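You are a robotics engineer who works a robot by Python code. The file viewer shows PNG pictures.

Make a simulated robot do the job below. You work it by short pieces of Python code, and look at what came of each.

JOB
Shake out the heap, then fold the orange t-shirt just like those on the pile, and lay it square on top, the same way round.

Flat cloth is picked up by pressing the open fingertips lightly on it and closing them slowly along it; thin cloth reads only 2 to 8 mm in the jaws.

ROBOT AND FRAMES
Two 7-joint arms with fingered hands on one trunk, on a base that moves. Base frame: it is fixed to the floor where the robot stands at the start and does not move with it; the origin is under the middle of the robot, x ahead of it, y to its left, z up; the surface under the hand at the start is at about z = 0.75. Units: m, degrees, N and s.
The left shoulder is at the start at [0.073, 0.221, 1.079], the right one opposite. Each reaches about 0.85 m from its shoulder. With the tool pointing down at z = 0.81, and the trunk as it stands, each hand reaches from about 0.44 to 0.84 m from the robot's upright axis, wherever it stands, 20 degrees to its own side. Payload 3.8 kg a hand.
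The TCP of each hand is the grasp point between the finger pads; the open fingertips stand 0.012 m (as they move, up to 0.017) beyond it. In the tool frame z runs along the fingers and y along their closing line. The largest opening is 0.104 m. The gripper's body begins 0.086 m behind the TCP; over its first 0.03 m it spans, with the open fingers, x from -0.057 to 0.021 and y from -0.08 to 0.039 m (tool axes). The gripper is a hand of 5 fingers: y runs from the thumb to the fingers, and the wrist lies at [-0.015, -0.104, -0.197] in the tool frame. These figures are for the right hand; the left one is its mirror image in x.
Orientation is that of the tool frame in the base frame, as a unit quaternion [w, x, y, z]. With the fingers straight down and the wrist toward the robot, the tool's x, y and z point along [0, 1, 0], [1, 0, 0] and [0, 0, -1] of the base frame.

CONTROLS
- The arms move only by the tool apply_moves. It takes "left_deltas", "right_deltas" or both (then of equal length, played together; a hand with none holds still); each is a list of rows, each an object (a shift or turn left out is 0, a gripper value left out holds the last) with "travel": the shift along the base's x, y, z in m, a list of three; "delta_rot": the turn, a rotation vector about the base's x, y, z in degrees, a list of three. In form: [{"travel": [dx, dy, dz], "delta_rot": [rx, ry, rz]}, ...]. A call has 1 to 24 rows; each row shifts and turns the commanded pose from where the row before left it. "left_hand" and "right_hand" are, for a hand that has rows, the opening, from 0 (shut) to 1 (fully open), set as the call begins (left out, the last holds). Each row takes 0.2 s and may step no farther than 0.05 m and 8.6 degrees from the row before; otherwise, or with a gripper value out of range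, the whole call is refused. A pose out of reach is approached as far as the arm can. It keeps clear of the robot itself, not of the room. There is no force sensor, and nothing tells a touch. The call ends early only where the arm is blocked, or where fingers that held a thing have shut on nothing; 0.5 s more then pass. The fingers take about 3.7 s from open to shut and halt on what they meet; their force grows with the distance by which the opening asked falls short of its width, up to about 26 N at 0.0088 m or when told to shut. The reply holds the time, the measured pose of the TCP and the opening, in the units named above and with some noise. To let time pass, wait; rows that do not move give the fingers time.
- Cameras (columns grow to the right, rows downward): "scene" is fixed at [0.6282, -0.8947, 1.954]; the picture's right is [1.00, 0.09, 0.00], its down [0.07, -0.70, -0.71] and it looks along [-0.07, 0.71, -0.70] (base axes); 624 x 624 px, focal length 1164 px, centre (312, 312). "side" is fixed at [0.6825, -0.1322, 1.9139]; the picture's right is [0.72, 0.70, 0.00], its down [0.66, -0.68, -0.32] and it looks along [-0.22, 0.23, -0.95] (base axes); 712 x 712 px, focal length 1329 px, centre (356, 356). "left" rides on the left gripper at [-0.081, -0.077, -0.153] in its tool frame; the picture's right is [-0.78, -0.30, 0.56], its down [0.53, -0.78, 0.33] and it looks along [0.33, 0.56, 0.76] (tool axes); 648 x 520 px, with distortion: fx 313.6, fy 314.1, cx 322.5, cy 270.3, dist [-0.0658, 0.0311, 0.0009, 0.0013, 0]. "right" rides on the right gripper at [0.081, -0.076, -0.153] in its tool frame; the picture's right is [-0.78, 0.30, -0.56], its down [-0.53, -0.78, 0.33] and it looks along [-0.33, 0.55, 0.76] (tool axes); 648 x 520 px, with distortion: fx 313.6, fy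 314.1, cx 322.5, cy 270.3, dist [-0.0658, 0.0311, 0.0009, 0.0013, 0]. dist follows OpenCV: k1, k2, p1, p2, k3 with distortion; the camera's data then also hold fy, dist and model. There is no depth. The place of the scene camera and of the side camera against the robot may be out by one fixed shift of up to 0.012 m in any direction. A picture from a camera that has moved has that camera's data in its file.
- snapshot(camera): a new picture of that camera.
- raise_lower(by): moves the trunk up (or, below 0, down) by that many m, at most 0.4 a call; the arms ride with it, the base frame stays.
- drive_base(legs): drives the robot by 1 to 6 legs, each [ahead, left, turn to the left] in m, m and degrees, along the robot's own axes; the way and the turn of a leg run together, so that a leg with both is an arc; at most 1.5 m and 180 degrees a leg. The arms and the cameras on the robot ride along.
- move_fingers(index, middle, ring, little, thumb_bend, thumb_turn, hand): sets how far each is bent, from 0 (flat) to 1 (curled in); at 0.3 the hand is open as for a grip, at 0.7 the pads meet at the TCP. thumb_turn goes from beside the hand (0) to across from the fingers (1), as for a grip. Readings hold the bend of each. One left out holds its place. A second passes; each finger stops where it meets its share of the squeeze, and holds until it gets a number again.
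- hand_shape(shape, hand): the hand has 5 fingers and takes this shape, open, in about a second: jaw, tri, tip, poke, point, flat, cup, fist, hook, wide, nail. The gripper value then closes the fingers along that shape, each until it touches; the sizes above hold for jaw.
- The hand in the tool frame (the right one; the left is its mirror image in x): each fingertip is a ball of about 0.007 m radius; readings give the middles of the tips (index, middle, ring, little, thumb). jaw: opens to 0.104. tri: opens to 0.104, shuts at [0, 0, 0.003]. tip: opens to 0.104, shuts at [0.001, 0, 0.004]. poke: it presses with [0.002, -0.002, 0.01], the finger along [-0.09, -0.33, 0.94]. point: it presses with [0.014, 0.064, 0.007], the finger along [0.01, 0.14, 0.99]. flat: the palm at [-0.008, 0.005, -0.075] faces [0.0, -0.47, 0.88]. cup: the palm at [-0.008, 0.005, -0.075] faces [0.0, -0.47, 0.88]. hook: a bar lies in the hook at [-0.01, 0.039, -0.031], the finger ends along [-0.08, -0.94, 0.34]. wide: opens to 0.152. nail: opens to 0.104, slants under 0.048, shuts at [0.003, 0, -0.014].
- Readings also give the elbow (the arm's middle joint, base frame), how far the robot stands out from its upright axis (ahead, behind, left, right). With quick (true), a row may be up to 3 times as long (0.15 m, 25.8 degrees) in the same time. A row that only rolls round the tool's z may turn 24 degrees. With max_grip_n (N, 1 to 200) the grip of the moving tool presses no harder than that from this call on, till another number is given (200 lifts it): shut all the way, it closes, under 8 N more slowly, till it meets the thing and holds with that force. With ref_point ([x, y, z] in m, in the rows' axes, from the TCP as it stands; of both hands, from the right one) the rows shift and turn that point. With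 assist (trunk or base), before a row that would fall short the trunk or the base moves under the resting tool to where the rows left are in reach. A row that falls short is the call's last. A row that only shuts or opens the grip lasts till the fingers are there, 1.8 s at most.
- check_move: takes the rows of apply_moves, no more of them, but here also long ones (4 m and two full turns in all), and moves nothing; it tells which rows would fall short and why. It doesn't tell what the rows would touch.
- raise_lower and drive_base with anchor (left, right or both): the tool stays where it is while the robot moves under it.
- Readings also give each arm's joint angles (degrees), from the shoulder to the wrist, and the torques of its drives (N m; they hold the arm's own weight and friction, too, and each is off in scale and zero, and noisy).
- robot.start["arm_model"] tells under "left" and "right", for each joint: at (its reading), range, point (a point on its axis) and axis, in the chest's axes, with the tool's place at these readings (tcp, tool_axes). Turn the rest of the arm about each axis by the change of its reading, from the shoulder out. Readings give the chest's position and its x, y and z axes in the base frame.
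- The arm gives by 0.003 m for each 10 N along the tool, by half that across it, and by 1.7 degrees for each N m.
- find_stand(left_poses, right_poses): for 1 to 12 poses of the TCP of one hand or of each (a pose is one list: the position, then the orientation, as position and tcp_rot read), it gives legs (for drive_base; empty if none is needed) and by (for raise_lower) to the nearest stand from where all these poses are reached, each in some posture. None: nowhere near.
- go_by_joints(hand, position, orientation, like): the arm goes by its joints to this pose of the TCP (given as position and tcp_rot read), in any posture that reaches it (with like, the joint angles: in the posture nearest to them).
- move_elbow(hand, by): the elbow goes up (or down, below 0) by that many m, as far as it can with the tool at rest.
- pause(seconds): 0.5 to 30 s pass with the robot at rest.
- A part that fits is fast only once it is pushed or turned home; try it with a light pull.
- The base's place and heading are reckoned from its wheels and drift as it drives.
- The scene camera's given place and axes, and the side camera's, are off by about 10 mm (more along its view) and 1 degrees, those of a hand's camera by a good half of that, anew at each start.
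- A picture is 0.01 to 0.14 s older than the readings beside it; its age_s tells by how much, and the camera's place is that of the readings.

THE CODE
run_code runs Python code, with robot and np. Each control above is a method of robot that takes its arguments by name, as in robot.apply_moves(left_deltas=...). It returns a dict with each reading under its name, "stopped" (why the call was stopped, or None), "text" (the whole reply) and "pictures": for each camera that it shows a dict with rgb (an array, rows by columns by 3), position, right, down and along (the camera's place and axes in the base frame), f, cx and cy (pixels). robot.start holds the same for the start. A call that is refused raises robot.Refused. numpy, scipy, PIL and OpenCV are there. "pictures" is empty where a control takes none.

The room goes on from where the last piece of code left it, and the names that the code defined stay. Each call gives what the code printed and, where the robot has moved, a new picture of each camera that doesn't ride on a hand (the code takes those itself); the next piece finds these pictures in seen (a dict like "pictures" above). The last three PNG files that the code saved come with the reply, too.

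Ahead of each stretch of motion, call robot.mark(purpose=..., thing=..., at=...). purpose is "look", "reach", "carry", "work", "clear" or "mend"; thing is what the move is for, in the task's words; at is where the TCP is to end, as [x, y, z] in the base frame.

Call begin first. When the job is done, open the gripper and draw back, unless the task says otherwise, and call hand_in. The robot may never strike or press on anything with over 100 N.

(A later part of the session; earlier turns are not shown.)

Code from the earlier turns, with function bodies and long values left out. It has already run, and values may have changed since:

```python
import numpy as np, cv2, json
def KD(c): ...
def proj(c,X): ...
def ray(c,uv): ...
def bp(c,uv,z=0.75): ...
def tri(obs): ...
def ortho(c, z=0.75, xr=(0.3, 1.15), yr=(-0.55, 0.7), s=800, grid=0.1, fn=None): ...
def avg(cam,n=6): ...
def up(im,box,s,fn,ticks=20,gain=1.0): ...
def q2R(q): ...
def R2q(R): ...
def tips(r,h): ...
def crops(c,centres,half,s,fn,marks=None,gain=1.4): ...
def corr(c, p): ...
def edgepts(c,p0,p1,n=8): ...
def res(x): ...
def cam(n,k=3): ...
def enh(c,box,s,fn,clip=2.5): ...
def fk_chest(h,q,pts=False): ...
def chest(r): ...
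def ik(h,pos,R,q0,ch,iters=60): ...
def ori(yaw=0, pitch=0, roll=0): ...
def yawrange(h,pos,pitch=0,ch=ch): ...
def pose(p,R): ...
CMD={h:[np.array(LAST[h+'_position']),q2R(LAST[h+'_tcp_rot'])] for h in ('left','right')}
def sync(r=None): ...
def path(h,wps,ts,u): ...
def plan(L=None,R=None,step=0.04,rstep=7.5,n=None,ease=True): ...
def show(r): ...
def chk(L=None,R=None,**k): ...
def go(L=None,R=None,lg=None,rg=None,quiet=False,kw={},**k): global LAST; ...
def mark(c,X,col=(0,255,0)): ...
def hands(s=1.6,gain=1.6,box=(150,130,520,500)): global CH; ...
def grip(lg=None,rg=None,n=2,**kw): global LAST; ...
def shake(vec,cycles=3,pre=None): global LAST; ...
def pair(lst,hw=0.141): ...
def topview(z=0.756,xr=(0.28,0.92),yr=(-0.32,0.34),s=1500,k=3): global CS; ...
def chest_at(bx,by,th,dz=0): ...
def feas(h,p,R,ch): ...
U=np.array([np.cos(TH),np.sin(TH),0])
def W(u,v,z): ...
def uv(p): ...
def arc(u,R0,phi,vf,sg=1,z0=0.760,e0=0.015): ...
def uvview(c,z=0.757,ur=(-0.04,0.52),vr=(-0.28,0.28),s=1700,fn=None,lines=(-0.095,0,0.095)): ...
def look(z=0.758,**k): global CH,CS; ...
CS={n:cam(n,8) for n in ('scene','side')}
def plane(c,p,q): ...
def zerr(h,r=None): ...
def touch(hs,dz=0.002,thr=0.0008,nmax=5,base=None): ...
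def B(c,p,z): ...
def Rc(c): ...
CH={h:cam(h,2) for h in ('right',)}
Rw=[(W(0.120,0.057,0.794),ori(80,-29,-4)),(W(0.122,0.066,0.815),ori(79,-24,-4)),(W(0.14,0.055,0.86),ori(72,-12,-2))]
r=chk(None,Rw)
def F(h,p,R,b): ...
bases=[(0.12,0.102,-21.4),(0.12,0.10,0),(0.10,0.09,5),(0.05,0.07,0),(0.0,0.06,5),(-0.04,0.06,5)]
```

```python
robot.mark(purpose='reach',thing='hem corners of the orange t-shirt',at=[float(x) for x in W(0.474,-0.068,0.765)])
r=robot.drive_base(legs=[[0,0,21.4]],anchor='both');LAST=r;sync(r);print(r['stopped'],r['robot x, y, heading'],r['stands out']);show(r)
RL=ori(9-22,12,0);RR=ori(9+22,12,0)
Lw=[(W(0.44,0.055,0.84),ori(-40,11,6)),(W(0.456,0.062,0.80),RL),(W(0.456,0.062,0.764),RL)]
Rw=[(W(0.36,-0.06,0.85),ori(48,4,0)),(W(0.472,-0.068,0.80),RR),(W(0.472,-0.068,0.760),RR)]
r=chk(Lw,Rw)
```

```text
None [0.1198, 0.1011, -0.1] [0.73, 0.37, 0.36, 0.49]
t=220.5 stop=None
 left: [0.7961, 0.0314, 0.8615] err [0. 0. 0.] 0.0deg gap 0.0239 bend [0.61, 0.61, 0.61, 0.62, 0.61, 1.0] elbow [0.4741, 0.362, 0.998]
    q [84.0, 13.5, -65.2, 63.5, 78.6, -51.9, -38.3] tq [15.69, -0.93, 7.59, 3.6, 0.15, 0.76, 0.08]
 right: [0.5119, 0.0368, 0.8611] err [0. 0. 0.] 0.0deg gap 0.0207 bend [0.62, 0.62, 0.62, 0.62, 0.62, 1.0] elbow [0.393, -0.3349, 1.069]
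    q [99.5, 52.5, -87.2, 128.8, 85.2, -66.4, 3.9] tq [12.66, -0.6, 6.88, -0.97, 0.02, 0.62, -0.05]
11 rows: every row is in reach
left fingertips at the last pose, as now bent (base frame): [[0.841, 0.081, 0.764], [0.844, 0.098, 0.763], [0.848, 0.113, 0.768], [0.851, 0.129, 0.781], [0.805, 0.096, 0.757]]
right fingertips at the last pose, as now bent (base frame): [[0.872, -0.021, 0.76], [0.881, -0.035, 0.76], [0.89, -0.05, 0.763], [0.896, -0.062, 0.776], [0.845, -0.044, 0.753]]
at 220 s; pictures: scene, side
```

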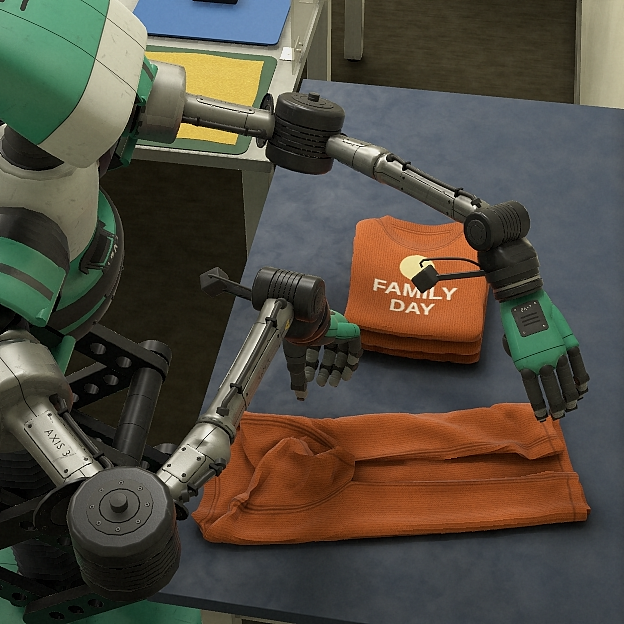

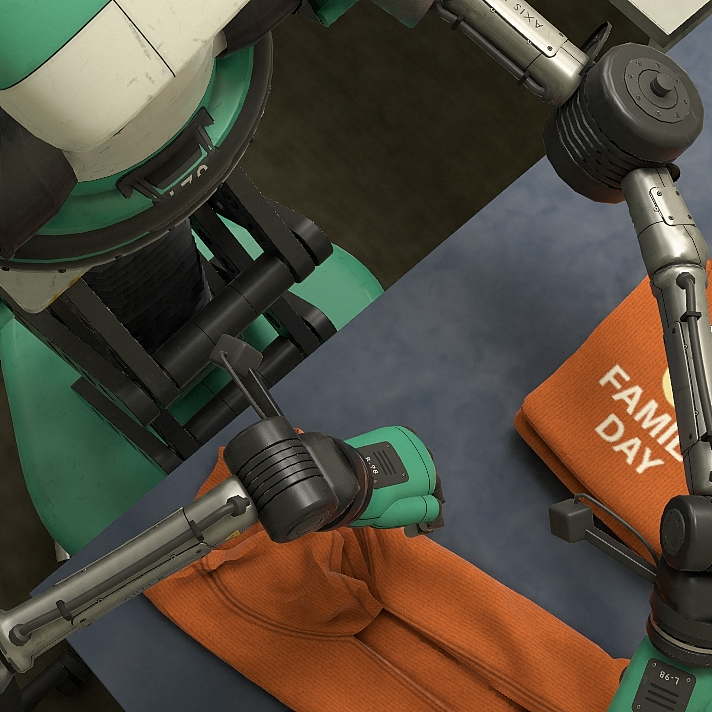

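```python
for p in ((327,186),(321,350),(314,515),(420,105),(530,10)): print(p,np.round(B(CH['left'],p,0.751),3))
for pt in (6,3,0,-3):
  for yw in (20,25):
    RL=ori(9-yw,pt,0);RR=ori(9+yw,pt,0)
    o=plan([(W(0.456,0.062,0.80),RL),(W(0.456,0.062,0.764),RL)],[(W(0.472,-0.068,0.80),RR),(W(0.472,-0.068,0.760),RR)])
    r=robot.check_move(**{h+'_deltas':v[0] for h,v in o.items()})
    cl=W(0.456,0.062,0.764)+RL@[-0.081,-0.077,-0.153];cr=W(0.472,-0.068,0.76)+RR@[0.081,-0.076,-0.153]
    print(pt,yw,r['text'][:260].split('left fingertips')[0],'cam dist',round(np.linalg.norm(cl-cr),3),'knuckle x',round((W(0.472,-0.068,0.76)+RR@[-0.04,0.06,-0.05])[0],3))
```

```text
(327, 186) [ 0.918 -0.24   0.751]
(321, 350) [0.93  0.001 0.751]
(314, 515) [0.94  0.154 0.751]
(420, 105) [ 0.752 -0.241  0.751]
(530, 10) [ 0.634 -0.24   0.751]
6 20 every row is in reach
 cam dist 0.044 knuckle x 0.927
6 25 every row is in reach
 cam dist 0.063 knuckle x 0.927
3 20 every row is in reach
 cam dist 0.039 knuckle x 0.929
3 25 every row is in reach
 cam dist 0.057 knuckle x 0.93
0 20 every row is in reach
 cam dist 0.035 knuckle x 0.932
0 25 every row is in reach
 cam dist 0.051 knuckle x 0.932
-3 20 every row is in reach
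 cam dist 0.03 knuckle x 0.934
-3 25 every row is in reach
 cam dist 0.044 knuckle x 0.934
at 220 s; pictures: scene, side
```

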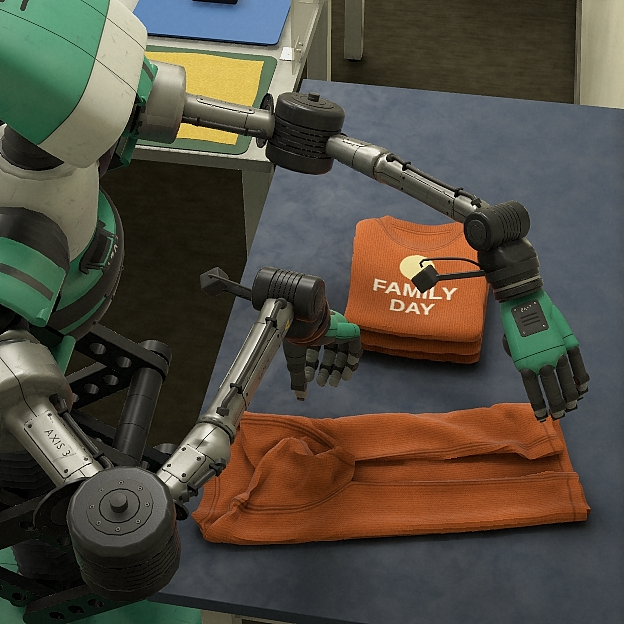

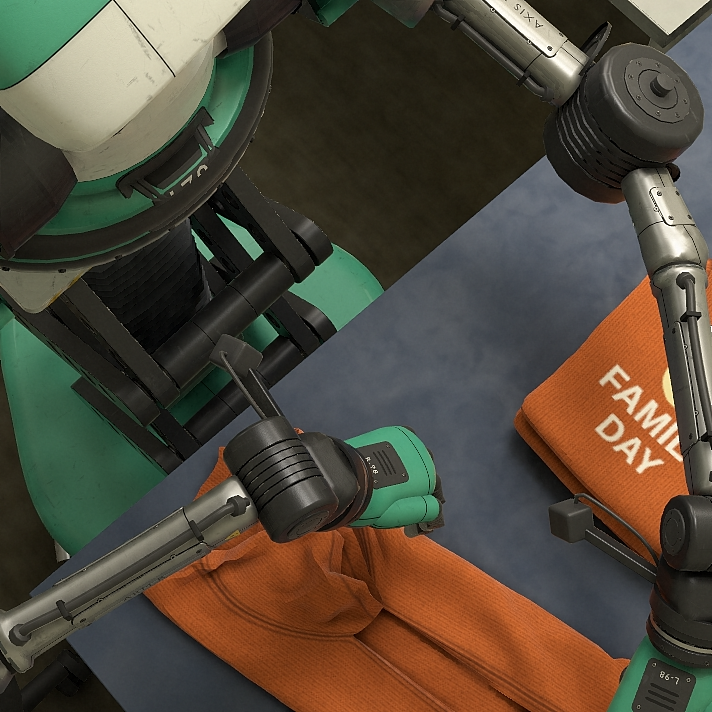

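```python
c=cam('left',4)
up(c['rgb'],(360,0,560,140),4.5,'a.png',gain=2.0)
up(CH['right']['rgb'],(400,0,648,330),3,'b.png',gain=1.2)
CL2=c
```

```text
at 220 s; pictures: a.png, b.png
```

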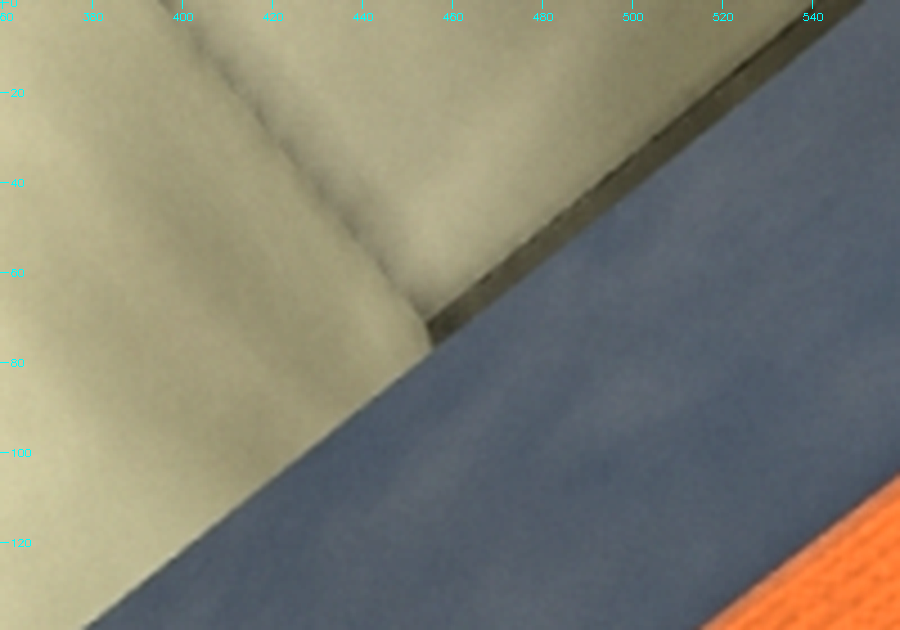

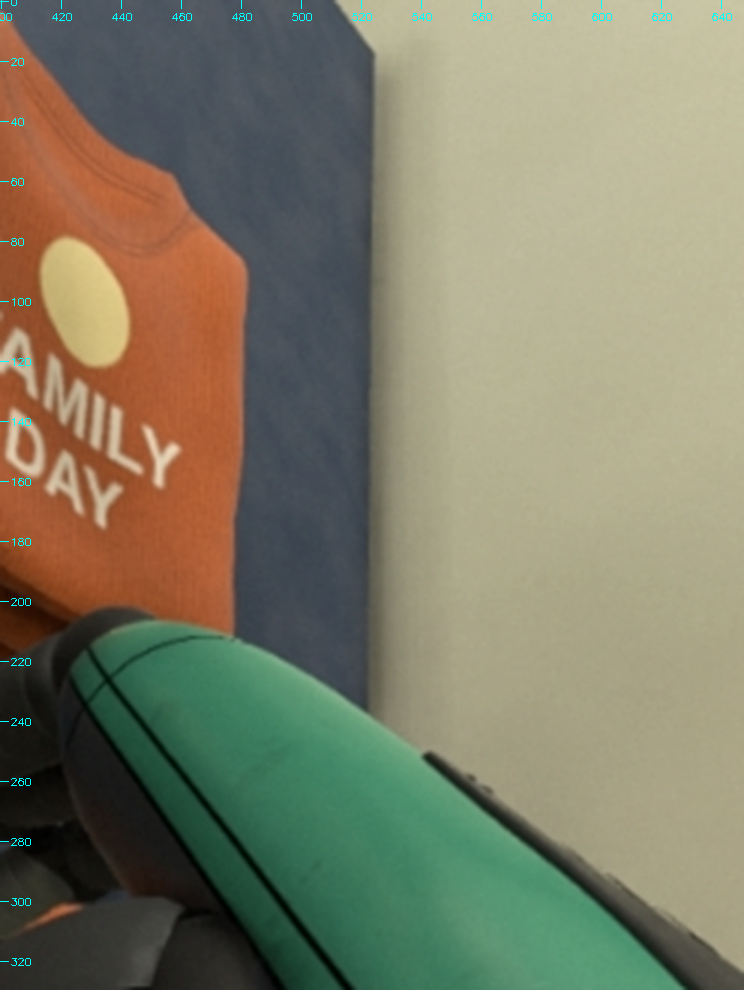

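```python
for z in (0,0.08,0.12):
    q=B(CL2,(455,71),z);print(z,np.round(q,3),'offset behind table edge line',round(q[0]-(0.93+0.056*q[1]),3))
# right end of the wall in the scene camera
for p in ((578,5),(579,100)): print([np.round(B(CS['scene'],p,z),3) for z in (0,0.75)])
```

```text
0 [ 0.871 -1.404  0.   ] offset behind table edge line 0.02
0.08 [ 0.854 -1.281  0.08 ] offset behind table edge line -0.005
0.12 [ 0.845 -1.219  0.12 ] offset behind table edge line -0.017
[array([1.109, 2.432, 0.   ]), array([0.922, 1.15 , 0.75 ])]
[array([1.084, 1.917, 0.   ]), array([0.906, 0.833, 0.75 ])]
at 220 s; pictures: none, as the robot has not moved
```

```python
RL=ori(-13,6,-4);RR=ori(9,3,4)
pL=W(0.453,0.069,0.776);pR=W(0.467,-0.076,0.774)
Lw=[(W(0.43,0.06,0.85),ori(-45,9,6)),(W(0.45,0.069,0.81),RL),(pL,RL)]
Rw=[(W(0.33,-0.06,0.85),ori(32,0,2)),(W(0.46,-0.076,0.81),RR),(pR,RR)]
o=plan(Lw,Rw,step=0.03)
d=[np.linalg.norm(o['left'][1][i]+o['left'][2][i].apply([-0.081,-0.077,-0.153])-o['right'][1][i]-o['right'][2][i].apply([0.081,-0.076,-0.153])) for i in range(len(o['left'][1]))]
print(np.round(d,3),(pR+RR@[-0.055,0.052,-0.05])[0])
r=chk(Lw,Rw,step=0.03);assert 'every row is in reach' in r['text'] and min(d)>0.06
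go(Lw,Rw,lg=0.33,rg=0.33,step=0.03)
hands()
for h in ('left','right'): print([uv(t)+(round(float(t[2]),4),) for t in tips(LAST,h)])
```

```text
[0.256 0.242 0.227 0.211 0.194 0.177 0.159 0.139 0.117 0.092 0.076 0.067
 0.062 0.061 0.061] 0.9141604627081321
14 rows: every row is in reach
left fingertips at the last pose, as now bent (base frame): [[0.837, 0.087, 0.774], [0.84, 0.104, 0.773], [0.845, 0.12, 0.776], [0.849, 0.136, 0.788], [0.801, 0.102, 0.771]]
right fingertips at the last pose, as now bent (base frame): [[0.872, -0.035, 0.771], [0.876, -0.052, 0.77], [0.879, -0.069, 0.772], [0.882, -0.083, 0.784], [0.838, -0.047, 0.77]]
t=223.9 stop=None
 left: [0.8199, 0.0974, 0.7758] err [-0.5 -0.3 -0.2] 0.1deg gap 0.034 bend [0.57, 0.57, 0.57, 0.57, 0.57, 1.0] elbow [0.46, 0.3731, 0.963]
    q [76.9, 15.7, -68.8, 66.8, 38.2, -54.8, 41.6] tq [14.94, -0.25, 7.17, 3.62, -0.53, 0.62, 0.05]
 right: [0.8553, -0.0438, 0.7744] err [-0.8 -0.3  0.4] 0.3deg gap 0.0337 bend [0.57, 0.57, 0.56, 0.57, 0.57, 1.0] elbow [0.456, -0.2352, 1.0201]
    q [89.9, 28.5, -87.9, 60.2, 65.4, -43.2, 32.1] tq [19.23, 0.37, 6.65, 0.23, -0.31, 0.91, -0.05]
[(0.4729, 0.0543, 0.7747), (0.4796, 0.0696, 0.7736), (0.4852, 0.0849, 0.7767), (0.4924, 0.0999, 0.789), (0.4295, 0.0769, 0.7701)]
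[(0.4904, -0.0705, 0.7722), (0.4916, -0.0869, 0.7712), (0.4911, -0.1041, 0.7725), (0.4925, -0.1203, 0.7849), (0.4412, -0.0762, 0.7697)]
at 224 s; pictures: scene, side, a.png, b.png
```

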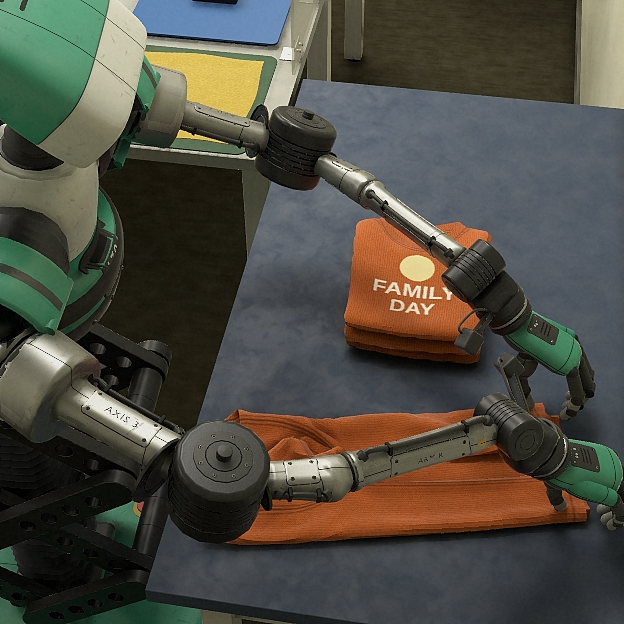

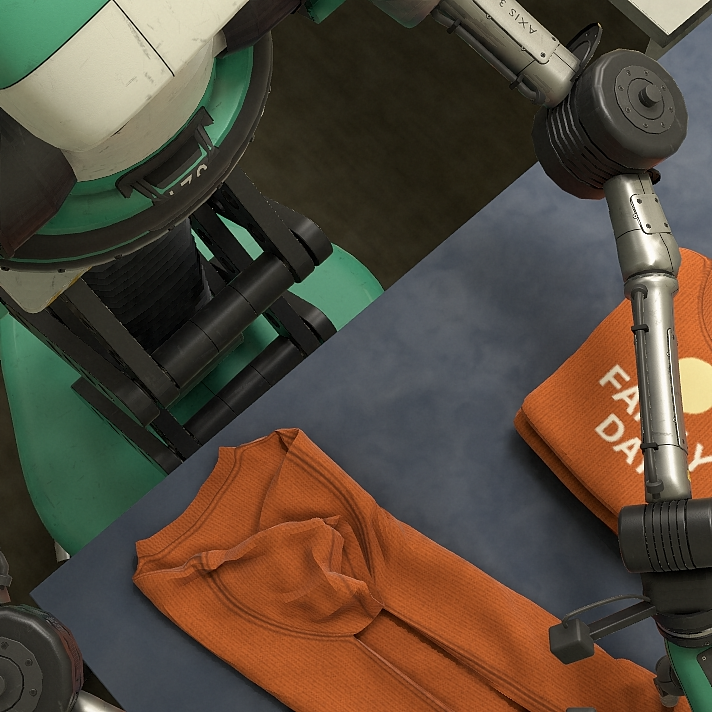

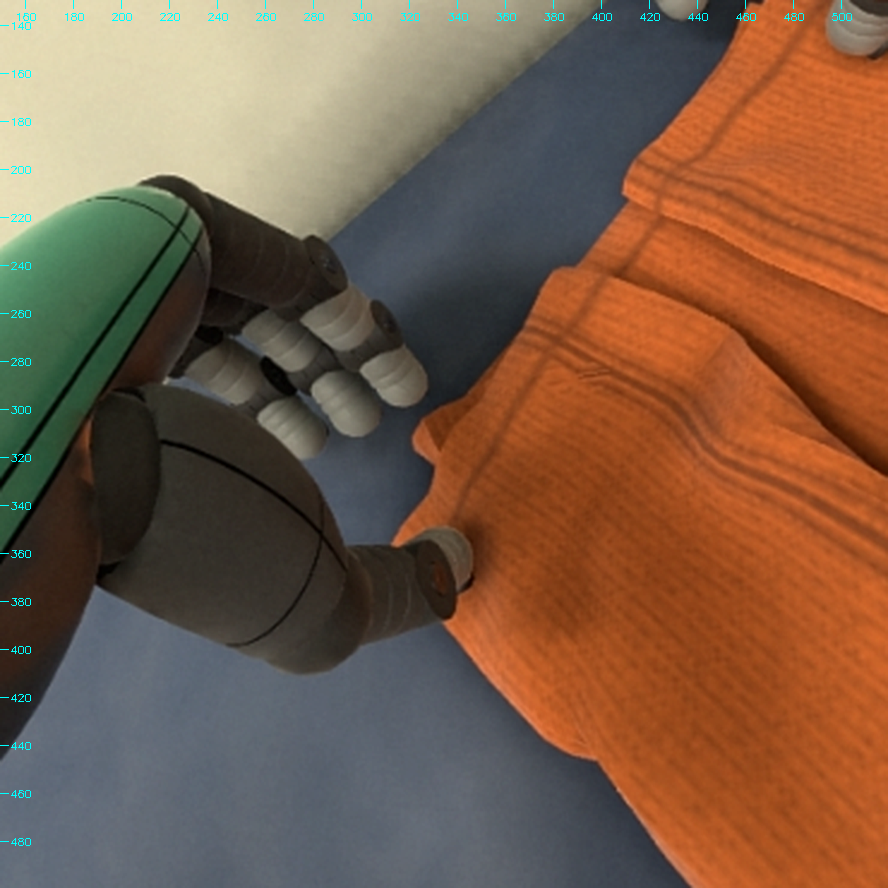

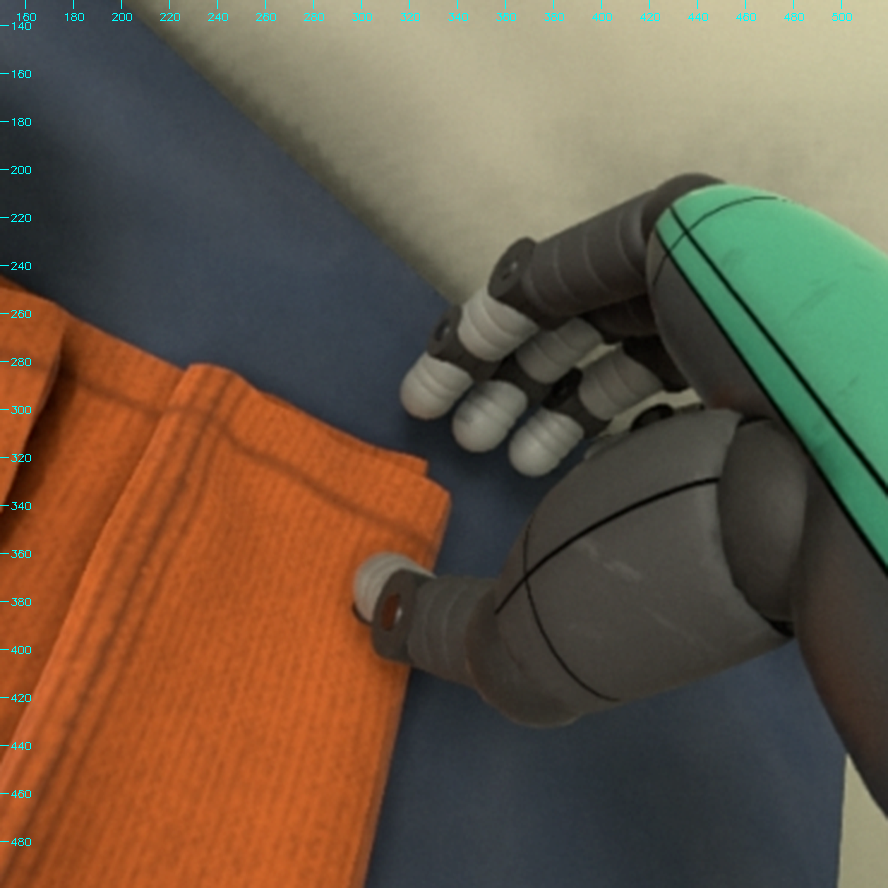

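```python
b0={h:zerr(h) for h in ('left','right')}
go([(W(0.454,0.069,0.769),ori(-13,4,-4))],[(W(0.468,-0.072,0.767),ori(10,1,4))],n=2,quiet=True)
print({h:round((zerr(h)-b0[h])*1000,1) for h in b0},LAST['left_joint torques'],LAST['right_joint torques'])
touch(['left','right'],dz=0.002,nmax=4,base=b0,thr=0.0012)
hands()
for h in ('left','right'): print([uv(t)+(round(float(t[2]),4),) for t in tips(LAST,h)])
```

```text
{'left': np.float64(0.2), 'right': np.float64(-0.5)} [15.34, -0.92, 6.94, 3.74, -0.51, 0.59, 0.08] [20.15, 0.61, 6.19, 0.71, -0.29, 0.88, 0.0]
left 0.767 0.2 [15.03, -1.37, 6.72, 3.32, -0.31, 0.43, -0.03] [0.57, 0.57, 0.57, 0.57, 0.57, 1.0]
right 0.765 -0.3 [20.14, -0.45, 6.33, 0.42, -0.18, 0.79, 0.0] [0.57, 0.57, 0.56, 0.57, 0.57, 1.0]
left 0.765 1.9 [14.19, -1.31, 6.08, 2.84, -0.23, 0.38, -0.05] [0.57, 0.57, 0.57, 0.57, 0.57, 1.0]
right 0.763 0.4 [19.16, -0.97, 6.76, -0.07, -0.12, 0.69, -0.09] [0.57, 0.57, 0.56, 0.57, 0.57, 1.0]
right 0.761 1.6 [17.95, -0.81, 5.88, 0.22, -0.04, 0.72, -0.12] [0.57, 0.57, 0.56, 0.57, 0.57, 1.0]
[(0.4742, 0.0543, 0.7654), (0.4809, 0.0695, 0.7643), (0.4866, 0.0848, 0.7674), (0.4942, 0.0996, 0.7797), (0.4307, 0.0769, 0.7624)]
[(0.492, -0.0666, 0.76), (0.4933, -0.0829, 0.759), (0.4932, -0.1002, 0.7603), (0.4952, -0.1163, 0.7726), (0.4428, -0.073, 0.7592)]
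at 227 s; pictures: scene, side, a.png, b.png
```

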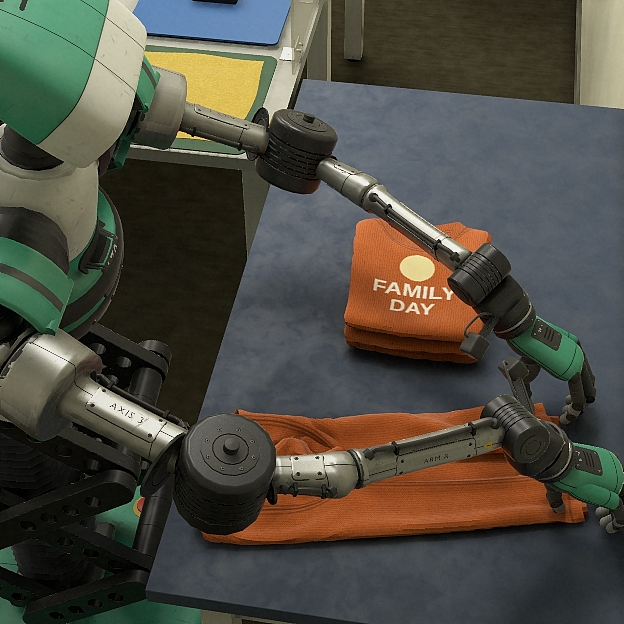

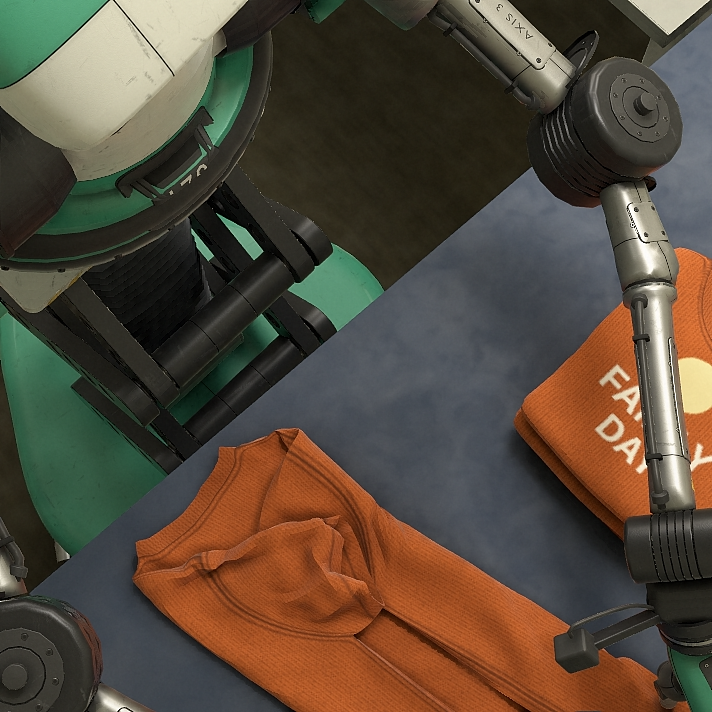

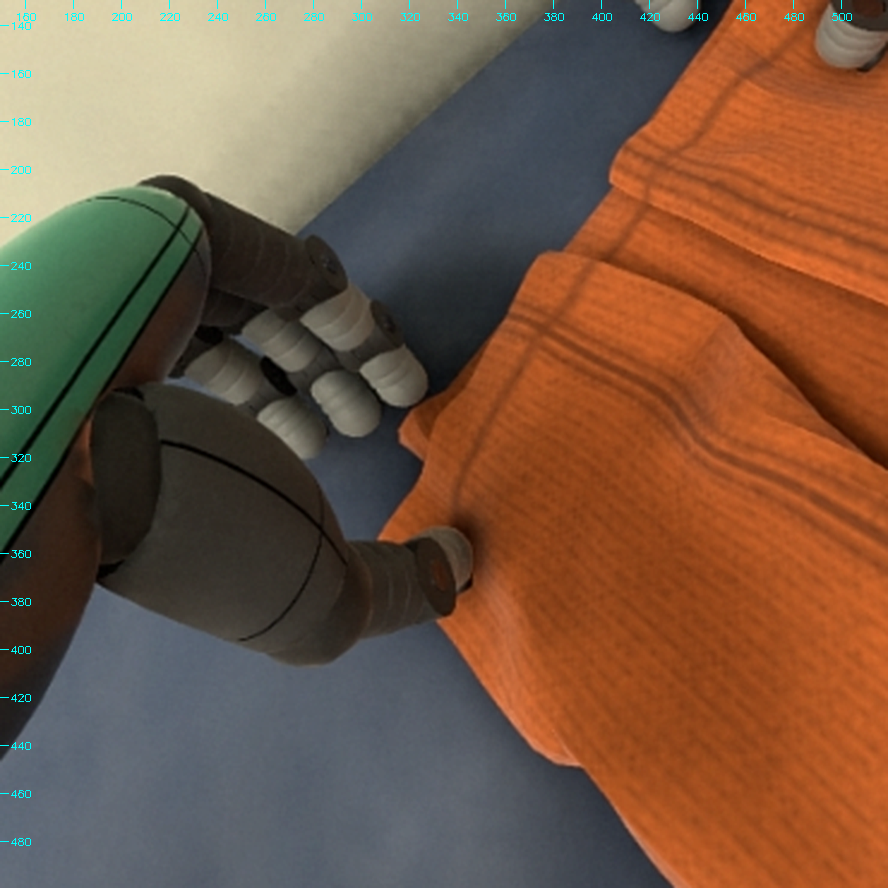

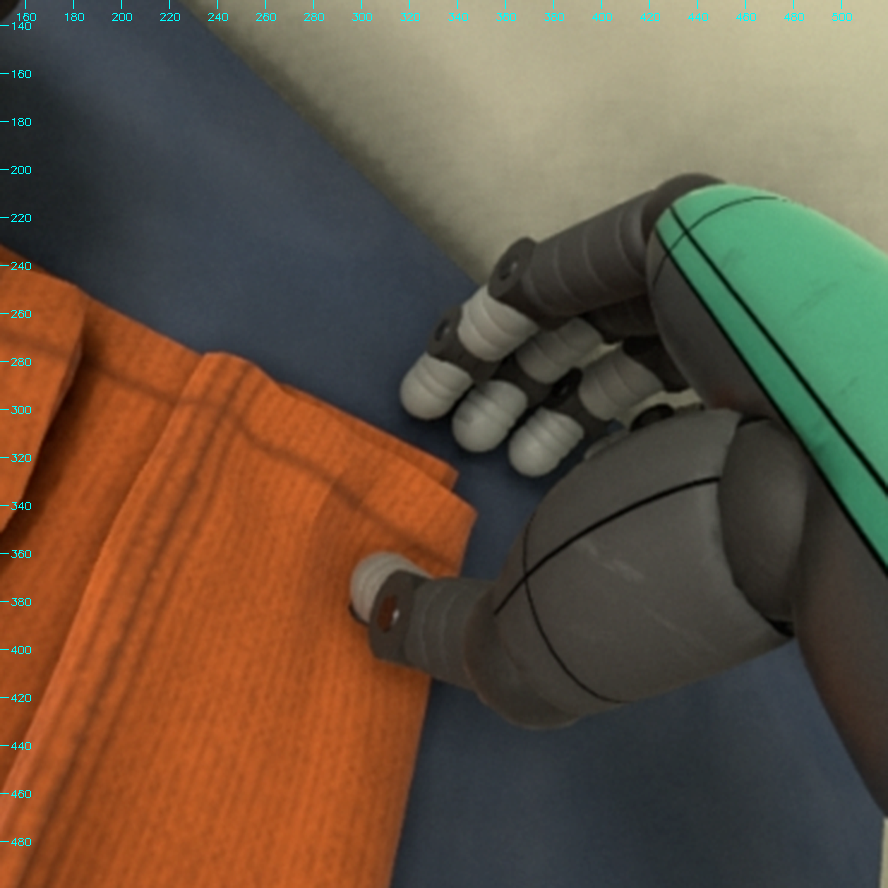

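```python
def yd(h):
    d=CMD[h][1][:,1].copy();d[2]=0;return d/np.linalg.norm(d)
go([(CMD['left'][0]-0.010*yd('left')-[0,0,0.0005],ori(-13,2,-4))],[(CMD['right'][0]-0.010*yd('right'),None)],lg=0,rg=0,n=7,ease=False,quiet=True);grip(0,0,n=2)
robot.mark(purpose='work',thing='orange t-shirt: fold the hem up to the collar',at=[float(x) for x in W(0.0,-0.08,0.785)])
go([(W(0.442,0.072,0.785),ori(-12,3,-5)),(W(0.432,0.073,0.815),ori(-10,5,-8))],[(W(0.455,-0.073,0.782),ori(10,3,5)),(W(0.444,-0.075,0.812),ori(11,5,8))],step=0.015)
hands(box=(60,100,590,520),s=1.15)
```

```text
t=229.4 stop=None
 left: [0.8113, 0.0997, 0.7655] err [-0.3 -0.4  1. ] 0.2deg gap 0.0 bend [0.68, 0.71, 0.72, 0.72, 0.7, 1.0] elbow [0.46, 0.3679, 0.9629]
    q [76.8, 14.9, -68.4, 65.1, 41.3, -57.2, 39.2] tq [13.83, -0.25, 6.18, 2.85, -0.39, 0.28, -0.04]
 right: [0.8465, -0.0406, 0.7626] err [-0.2  0.5  1.6] 0.2deg gap 0.0 bend [0.7, 0.71, 0.72, 0.72, 0.71, 1.0] elbow [0.4558, -0.2341, 1.016]
    q [88.9, 28.2, -87.6, 60.0, 66.5, -44.1, 30.7] tq [18.04, 0.62, 5.79, 0.08, -0.3, 0.48, -0.14]
t=230.8 stop=None
 left: [0.7993, 0.0986, 0.8138] err [ 0.3  0.1 -1.2] 0.4deg gap 0.0 bend [0.67, 0.71, 0.72, 0.72, 0.7, 1.0] elbow [0.4558, 0.394, 0.966]
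    q [76.8, 19.8, -65.4, 76.6, 39.4, -61.4, 46.3] tq [15.27, -1.11, 7.82, 3.26, -0.39, 0.62, -0.03]
 right: [0.8334, -0.0461, 0.8116] err [ 0.2 -0.1 -0.4] 0.3deg gap 0.0 bend [0.7, 0.71, 0.72, 0.72, 0.71, 1.0] elbow [0.4391, -0.273, 1.0331]
    q [91.6, 36.8, -86.4, 72.1, 67.9, -43.8, 33.4] tq [19.15, 0.6, 7.94, 0.08, -0.08, 0.78, -0.06]
at 231 s; pictures: scene, side, a.png, b.png
```

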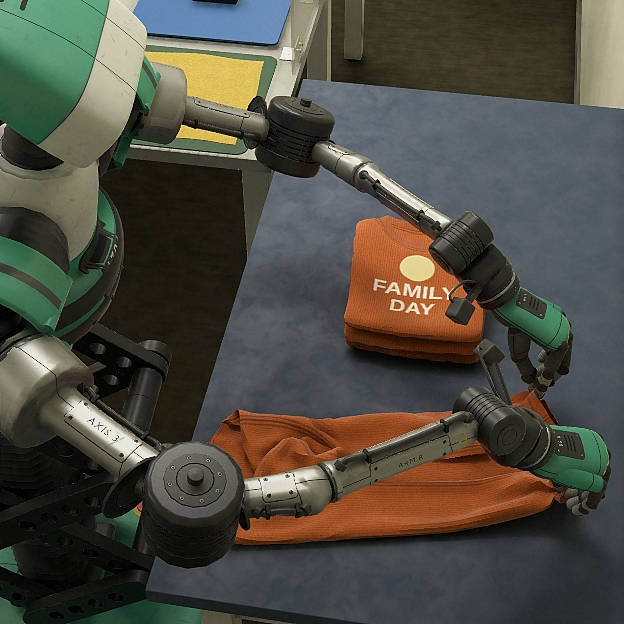

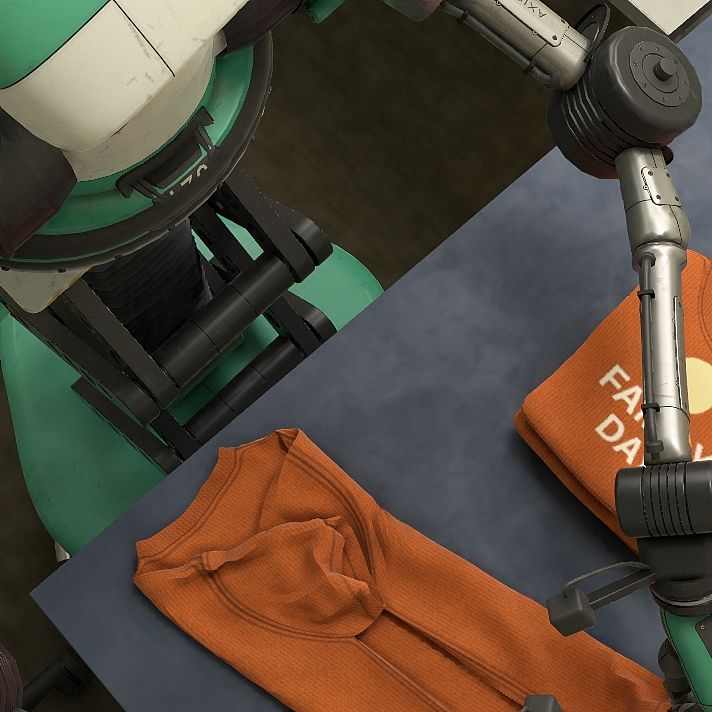

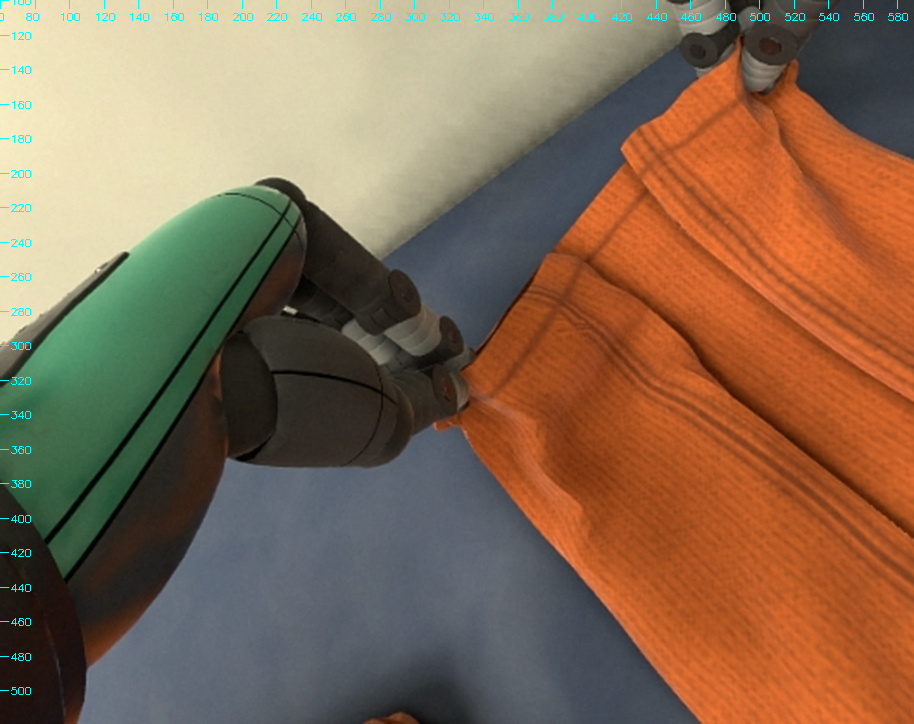

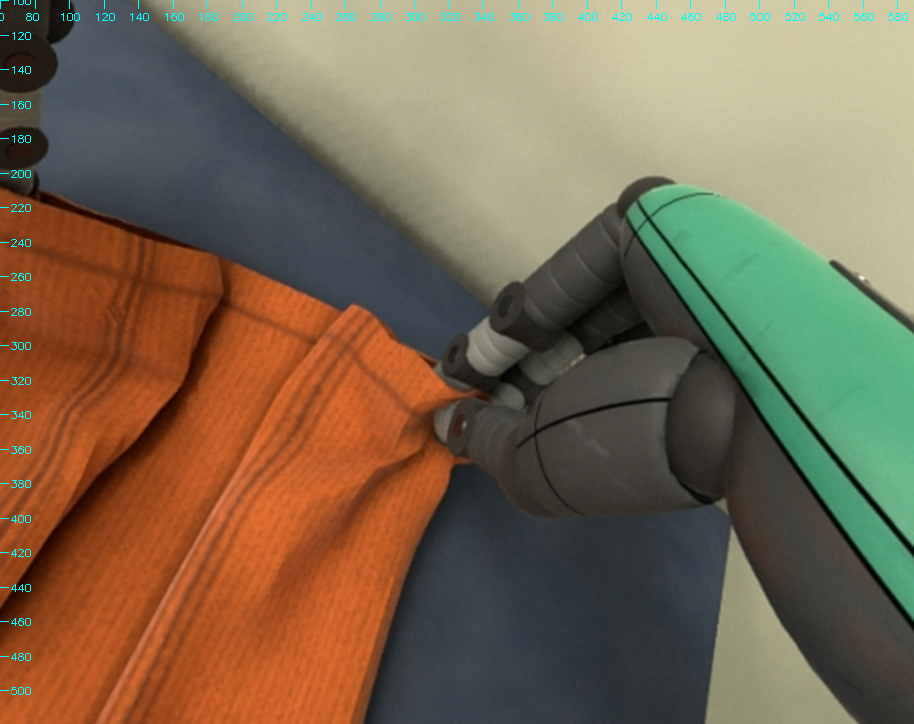

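```python
for ride in (0.18,0.20,0.22):
    b=(0.12-ride*U[0],0.101-ride*U[1]*0.5,0)
    for ywr,p2,ro in ((14,25,16),(20,25,14),(20,35,14),(25,30,12)):
        RLe=ori(18-ywr,p2,-ro);RRe=ori(ywr,p2,ro);pl=W(0.008,0.069,0.783);pr=W(0.002,-0.082,0.783)
        print(ride,ywr,p2,ro,F('left',pl,RLe,b),F('right',pr,RRe,b),round(np.linalg.norm(pl+RLe@[-0.081,-0.077,-0.153]-pr-RRe@[0.081,-0.076,-0.153]),3),np.round(pr+RRe@[-0.015,-0.104,-0.197],3))
Lw=[(W(0.41,0.073,0.865),ori(-6,8,-11)),(W(0.375,0.073,0.91),ori(-3,11,-13)),(W(0.325,0.073,0.943),ori(0,14,-14))]
Rw=[(W(0.42,-0.076,0.865),ori(13,8,11)),(W(0.38,-0.076,0.912),ori(15,11,13)),(W(0.327,-0.076,0.946),ori(17,14,14))]
r=chk(Lw,Rw)
```

```text
0.18 14 25 16 (np.float64(0.0), 125) (np.float64(0.0), 132) 0.105 [ 0.247 -0.228  0.907]
0.18 20 25 14 (np.float64(0.0), 126) (np.float64(0.1), 130) 0.123 [ 0.256 -0.238  0.909]
0.18 20 35 14 (np.float64(0.0), 125) (np.float64(0.2), 129) 0.13 [ 0.238 -0.244  0.877]
0.18 25 30 12 (np.float64(0.1), 127) (np.float64(0.1), 128) 0.142 [ 0.253 -0.248  0.895]
0.2 14 25 16 (np.float64(0.0), 123) (np.float64(0.2), 129) 0.105 [ 0.247 -0.228  0.907]
0.2 20 25 14 (np.float64(0.0), 124) (np.float64(0.2), 127) 0.123 [ 0.256 -0.238  0.909]
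0.2 20 35 14 (np.float64(0.2), 123) (np.float64(0.0), 126) 0.13 [ 0.238 -0.244  0.877]
0.2 25 30 12 (np.float64(0.0), 124) (np.float64(0.2), 125) 0.142 [ 0.253 -0.248  0.895]
0.22 14 25 16 (np.float64(0.0), 120) (np.float64(0.0), 126) 0.105 [ 0.247 -0.228  0.907]
0.22 20 25 14 (np.float64(0.0), 121) (np.float64(0.1), 124) 0.123 [ 0.256 -0.238  0.909]
0.22 20 35 14 (np.float64(0.1), 120) (np.float64(0.2), 122) 0.13 [ 0.238 -0.244  0.877]
0.22 25 30 12 (np.float64(0.0), 122) (np.float64(0.2), 122) 0.142 [ 0.253 -0.248  0.895]
5 rows: every row is in reach
left fingertips at the last pose, as now bent (base frame): [[0.699, 0.075, 0.94], [0.696, 0.091, 0.937], [0.694, 0.108, 0.936], [0.695, 0.127, 0.944], [0.692, 0.082, 0.94]]
right fingertips at the last pose, as now bent (base frame): [[0.719, -0.057, 0.944], [0.724, -0.075, 0.94], [0.728, -0.09, 0.939], [0.732, -0.106, 0.948], [0.713, -0.068, 0.942]]
at 231 s; pictures: scene, side
```

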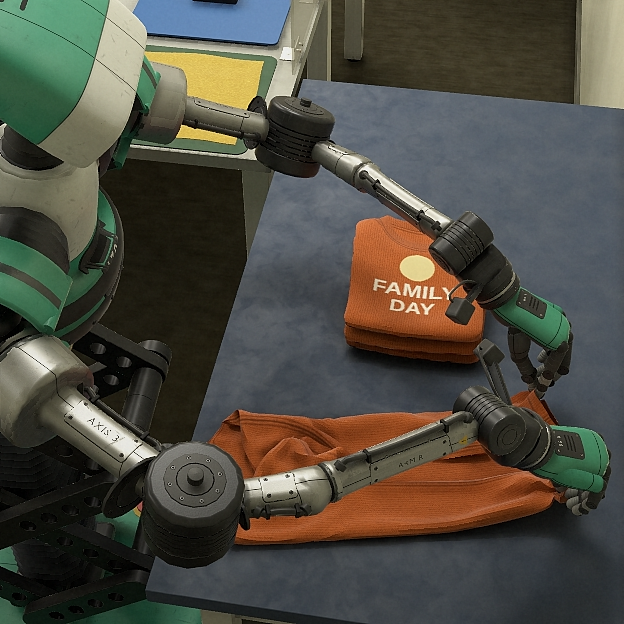

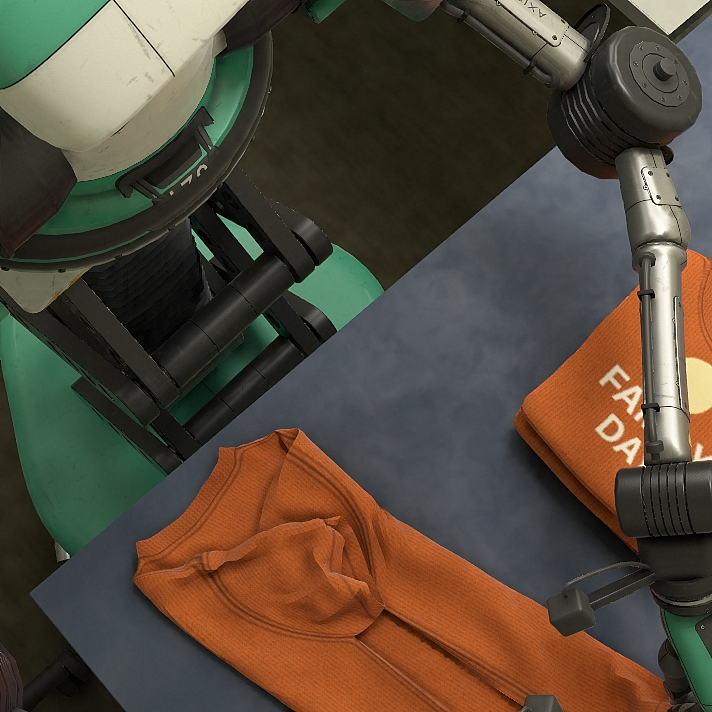

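```python
go(Lw,Rw,step=0.025,quiet=True)
r=robot.drive_base(legs=[[-0.168,-0.026,0]]);LAST=r;sync(r);print(r['stopped'],r['robot x, y, heading'],r['stands out']);show(r)
print(uv(CMD['left'][0]),uv(CMD['right'][0]))
look(0.76)
```

```text
None [-0.0457, 0.08, -0.3] [0.64, 0.38, 0.41, 0.54]
t=235.6 stop=None
 left: [0.5265, 0.0582, 0.942] err [0. 0. 0.] 0.0deg gap 0.0 bend [0.67, 0.71, 0.72, 0.72, 0.7, 1.0] elbow [0.279, 0.411, 0.9812]
    q [78.4, 28.2, -61.6, 112.7, 30.1, -83.8, 72.7] tq [12.21, -0.62, 8.5, 2.44, -0.79, 0.44, -0.01]
 right: [0.5513, -0.088, 0.9453] err [0. 0. 0.] 0.0deg gap 0.0 bend [0.7, 0.71, 0.72, 0.72, 0.71, 1.0] elbow [0.1751, -0.3971, 1.069]
    q [96.4, 64.8, -78.7, 109.7, 74.4, -45.4, 35.8] tq [13.94, 0.82, 8.62, -0.42, -0.07, 0.99, -0.12]
(0.1566, 0.0744) (0.159, -0.0739)
at 236 s; pictures: scene, side, a.png, b.png, c.png
```

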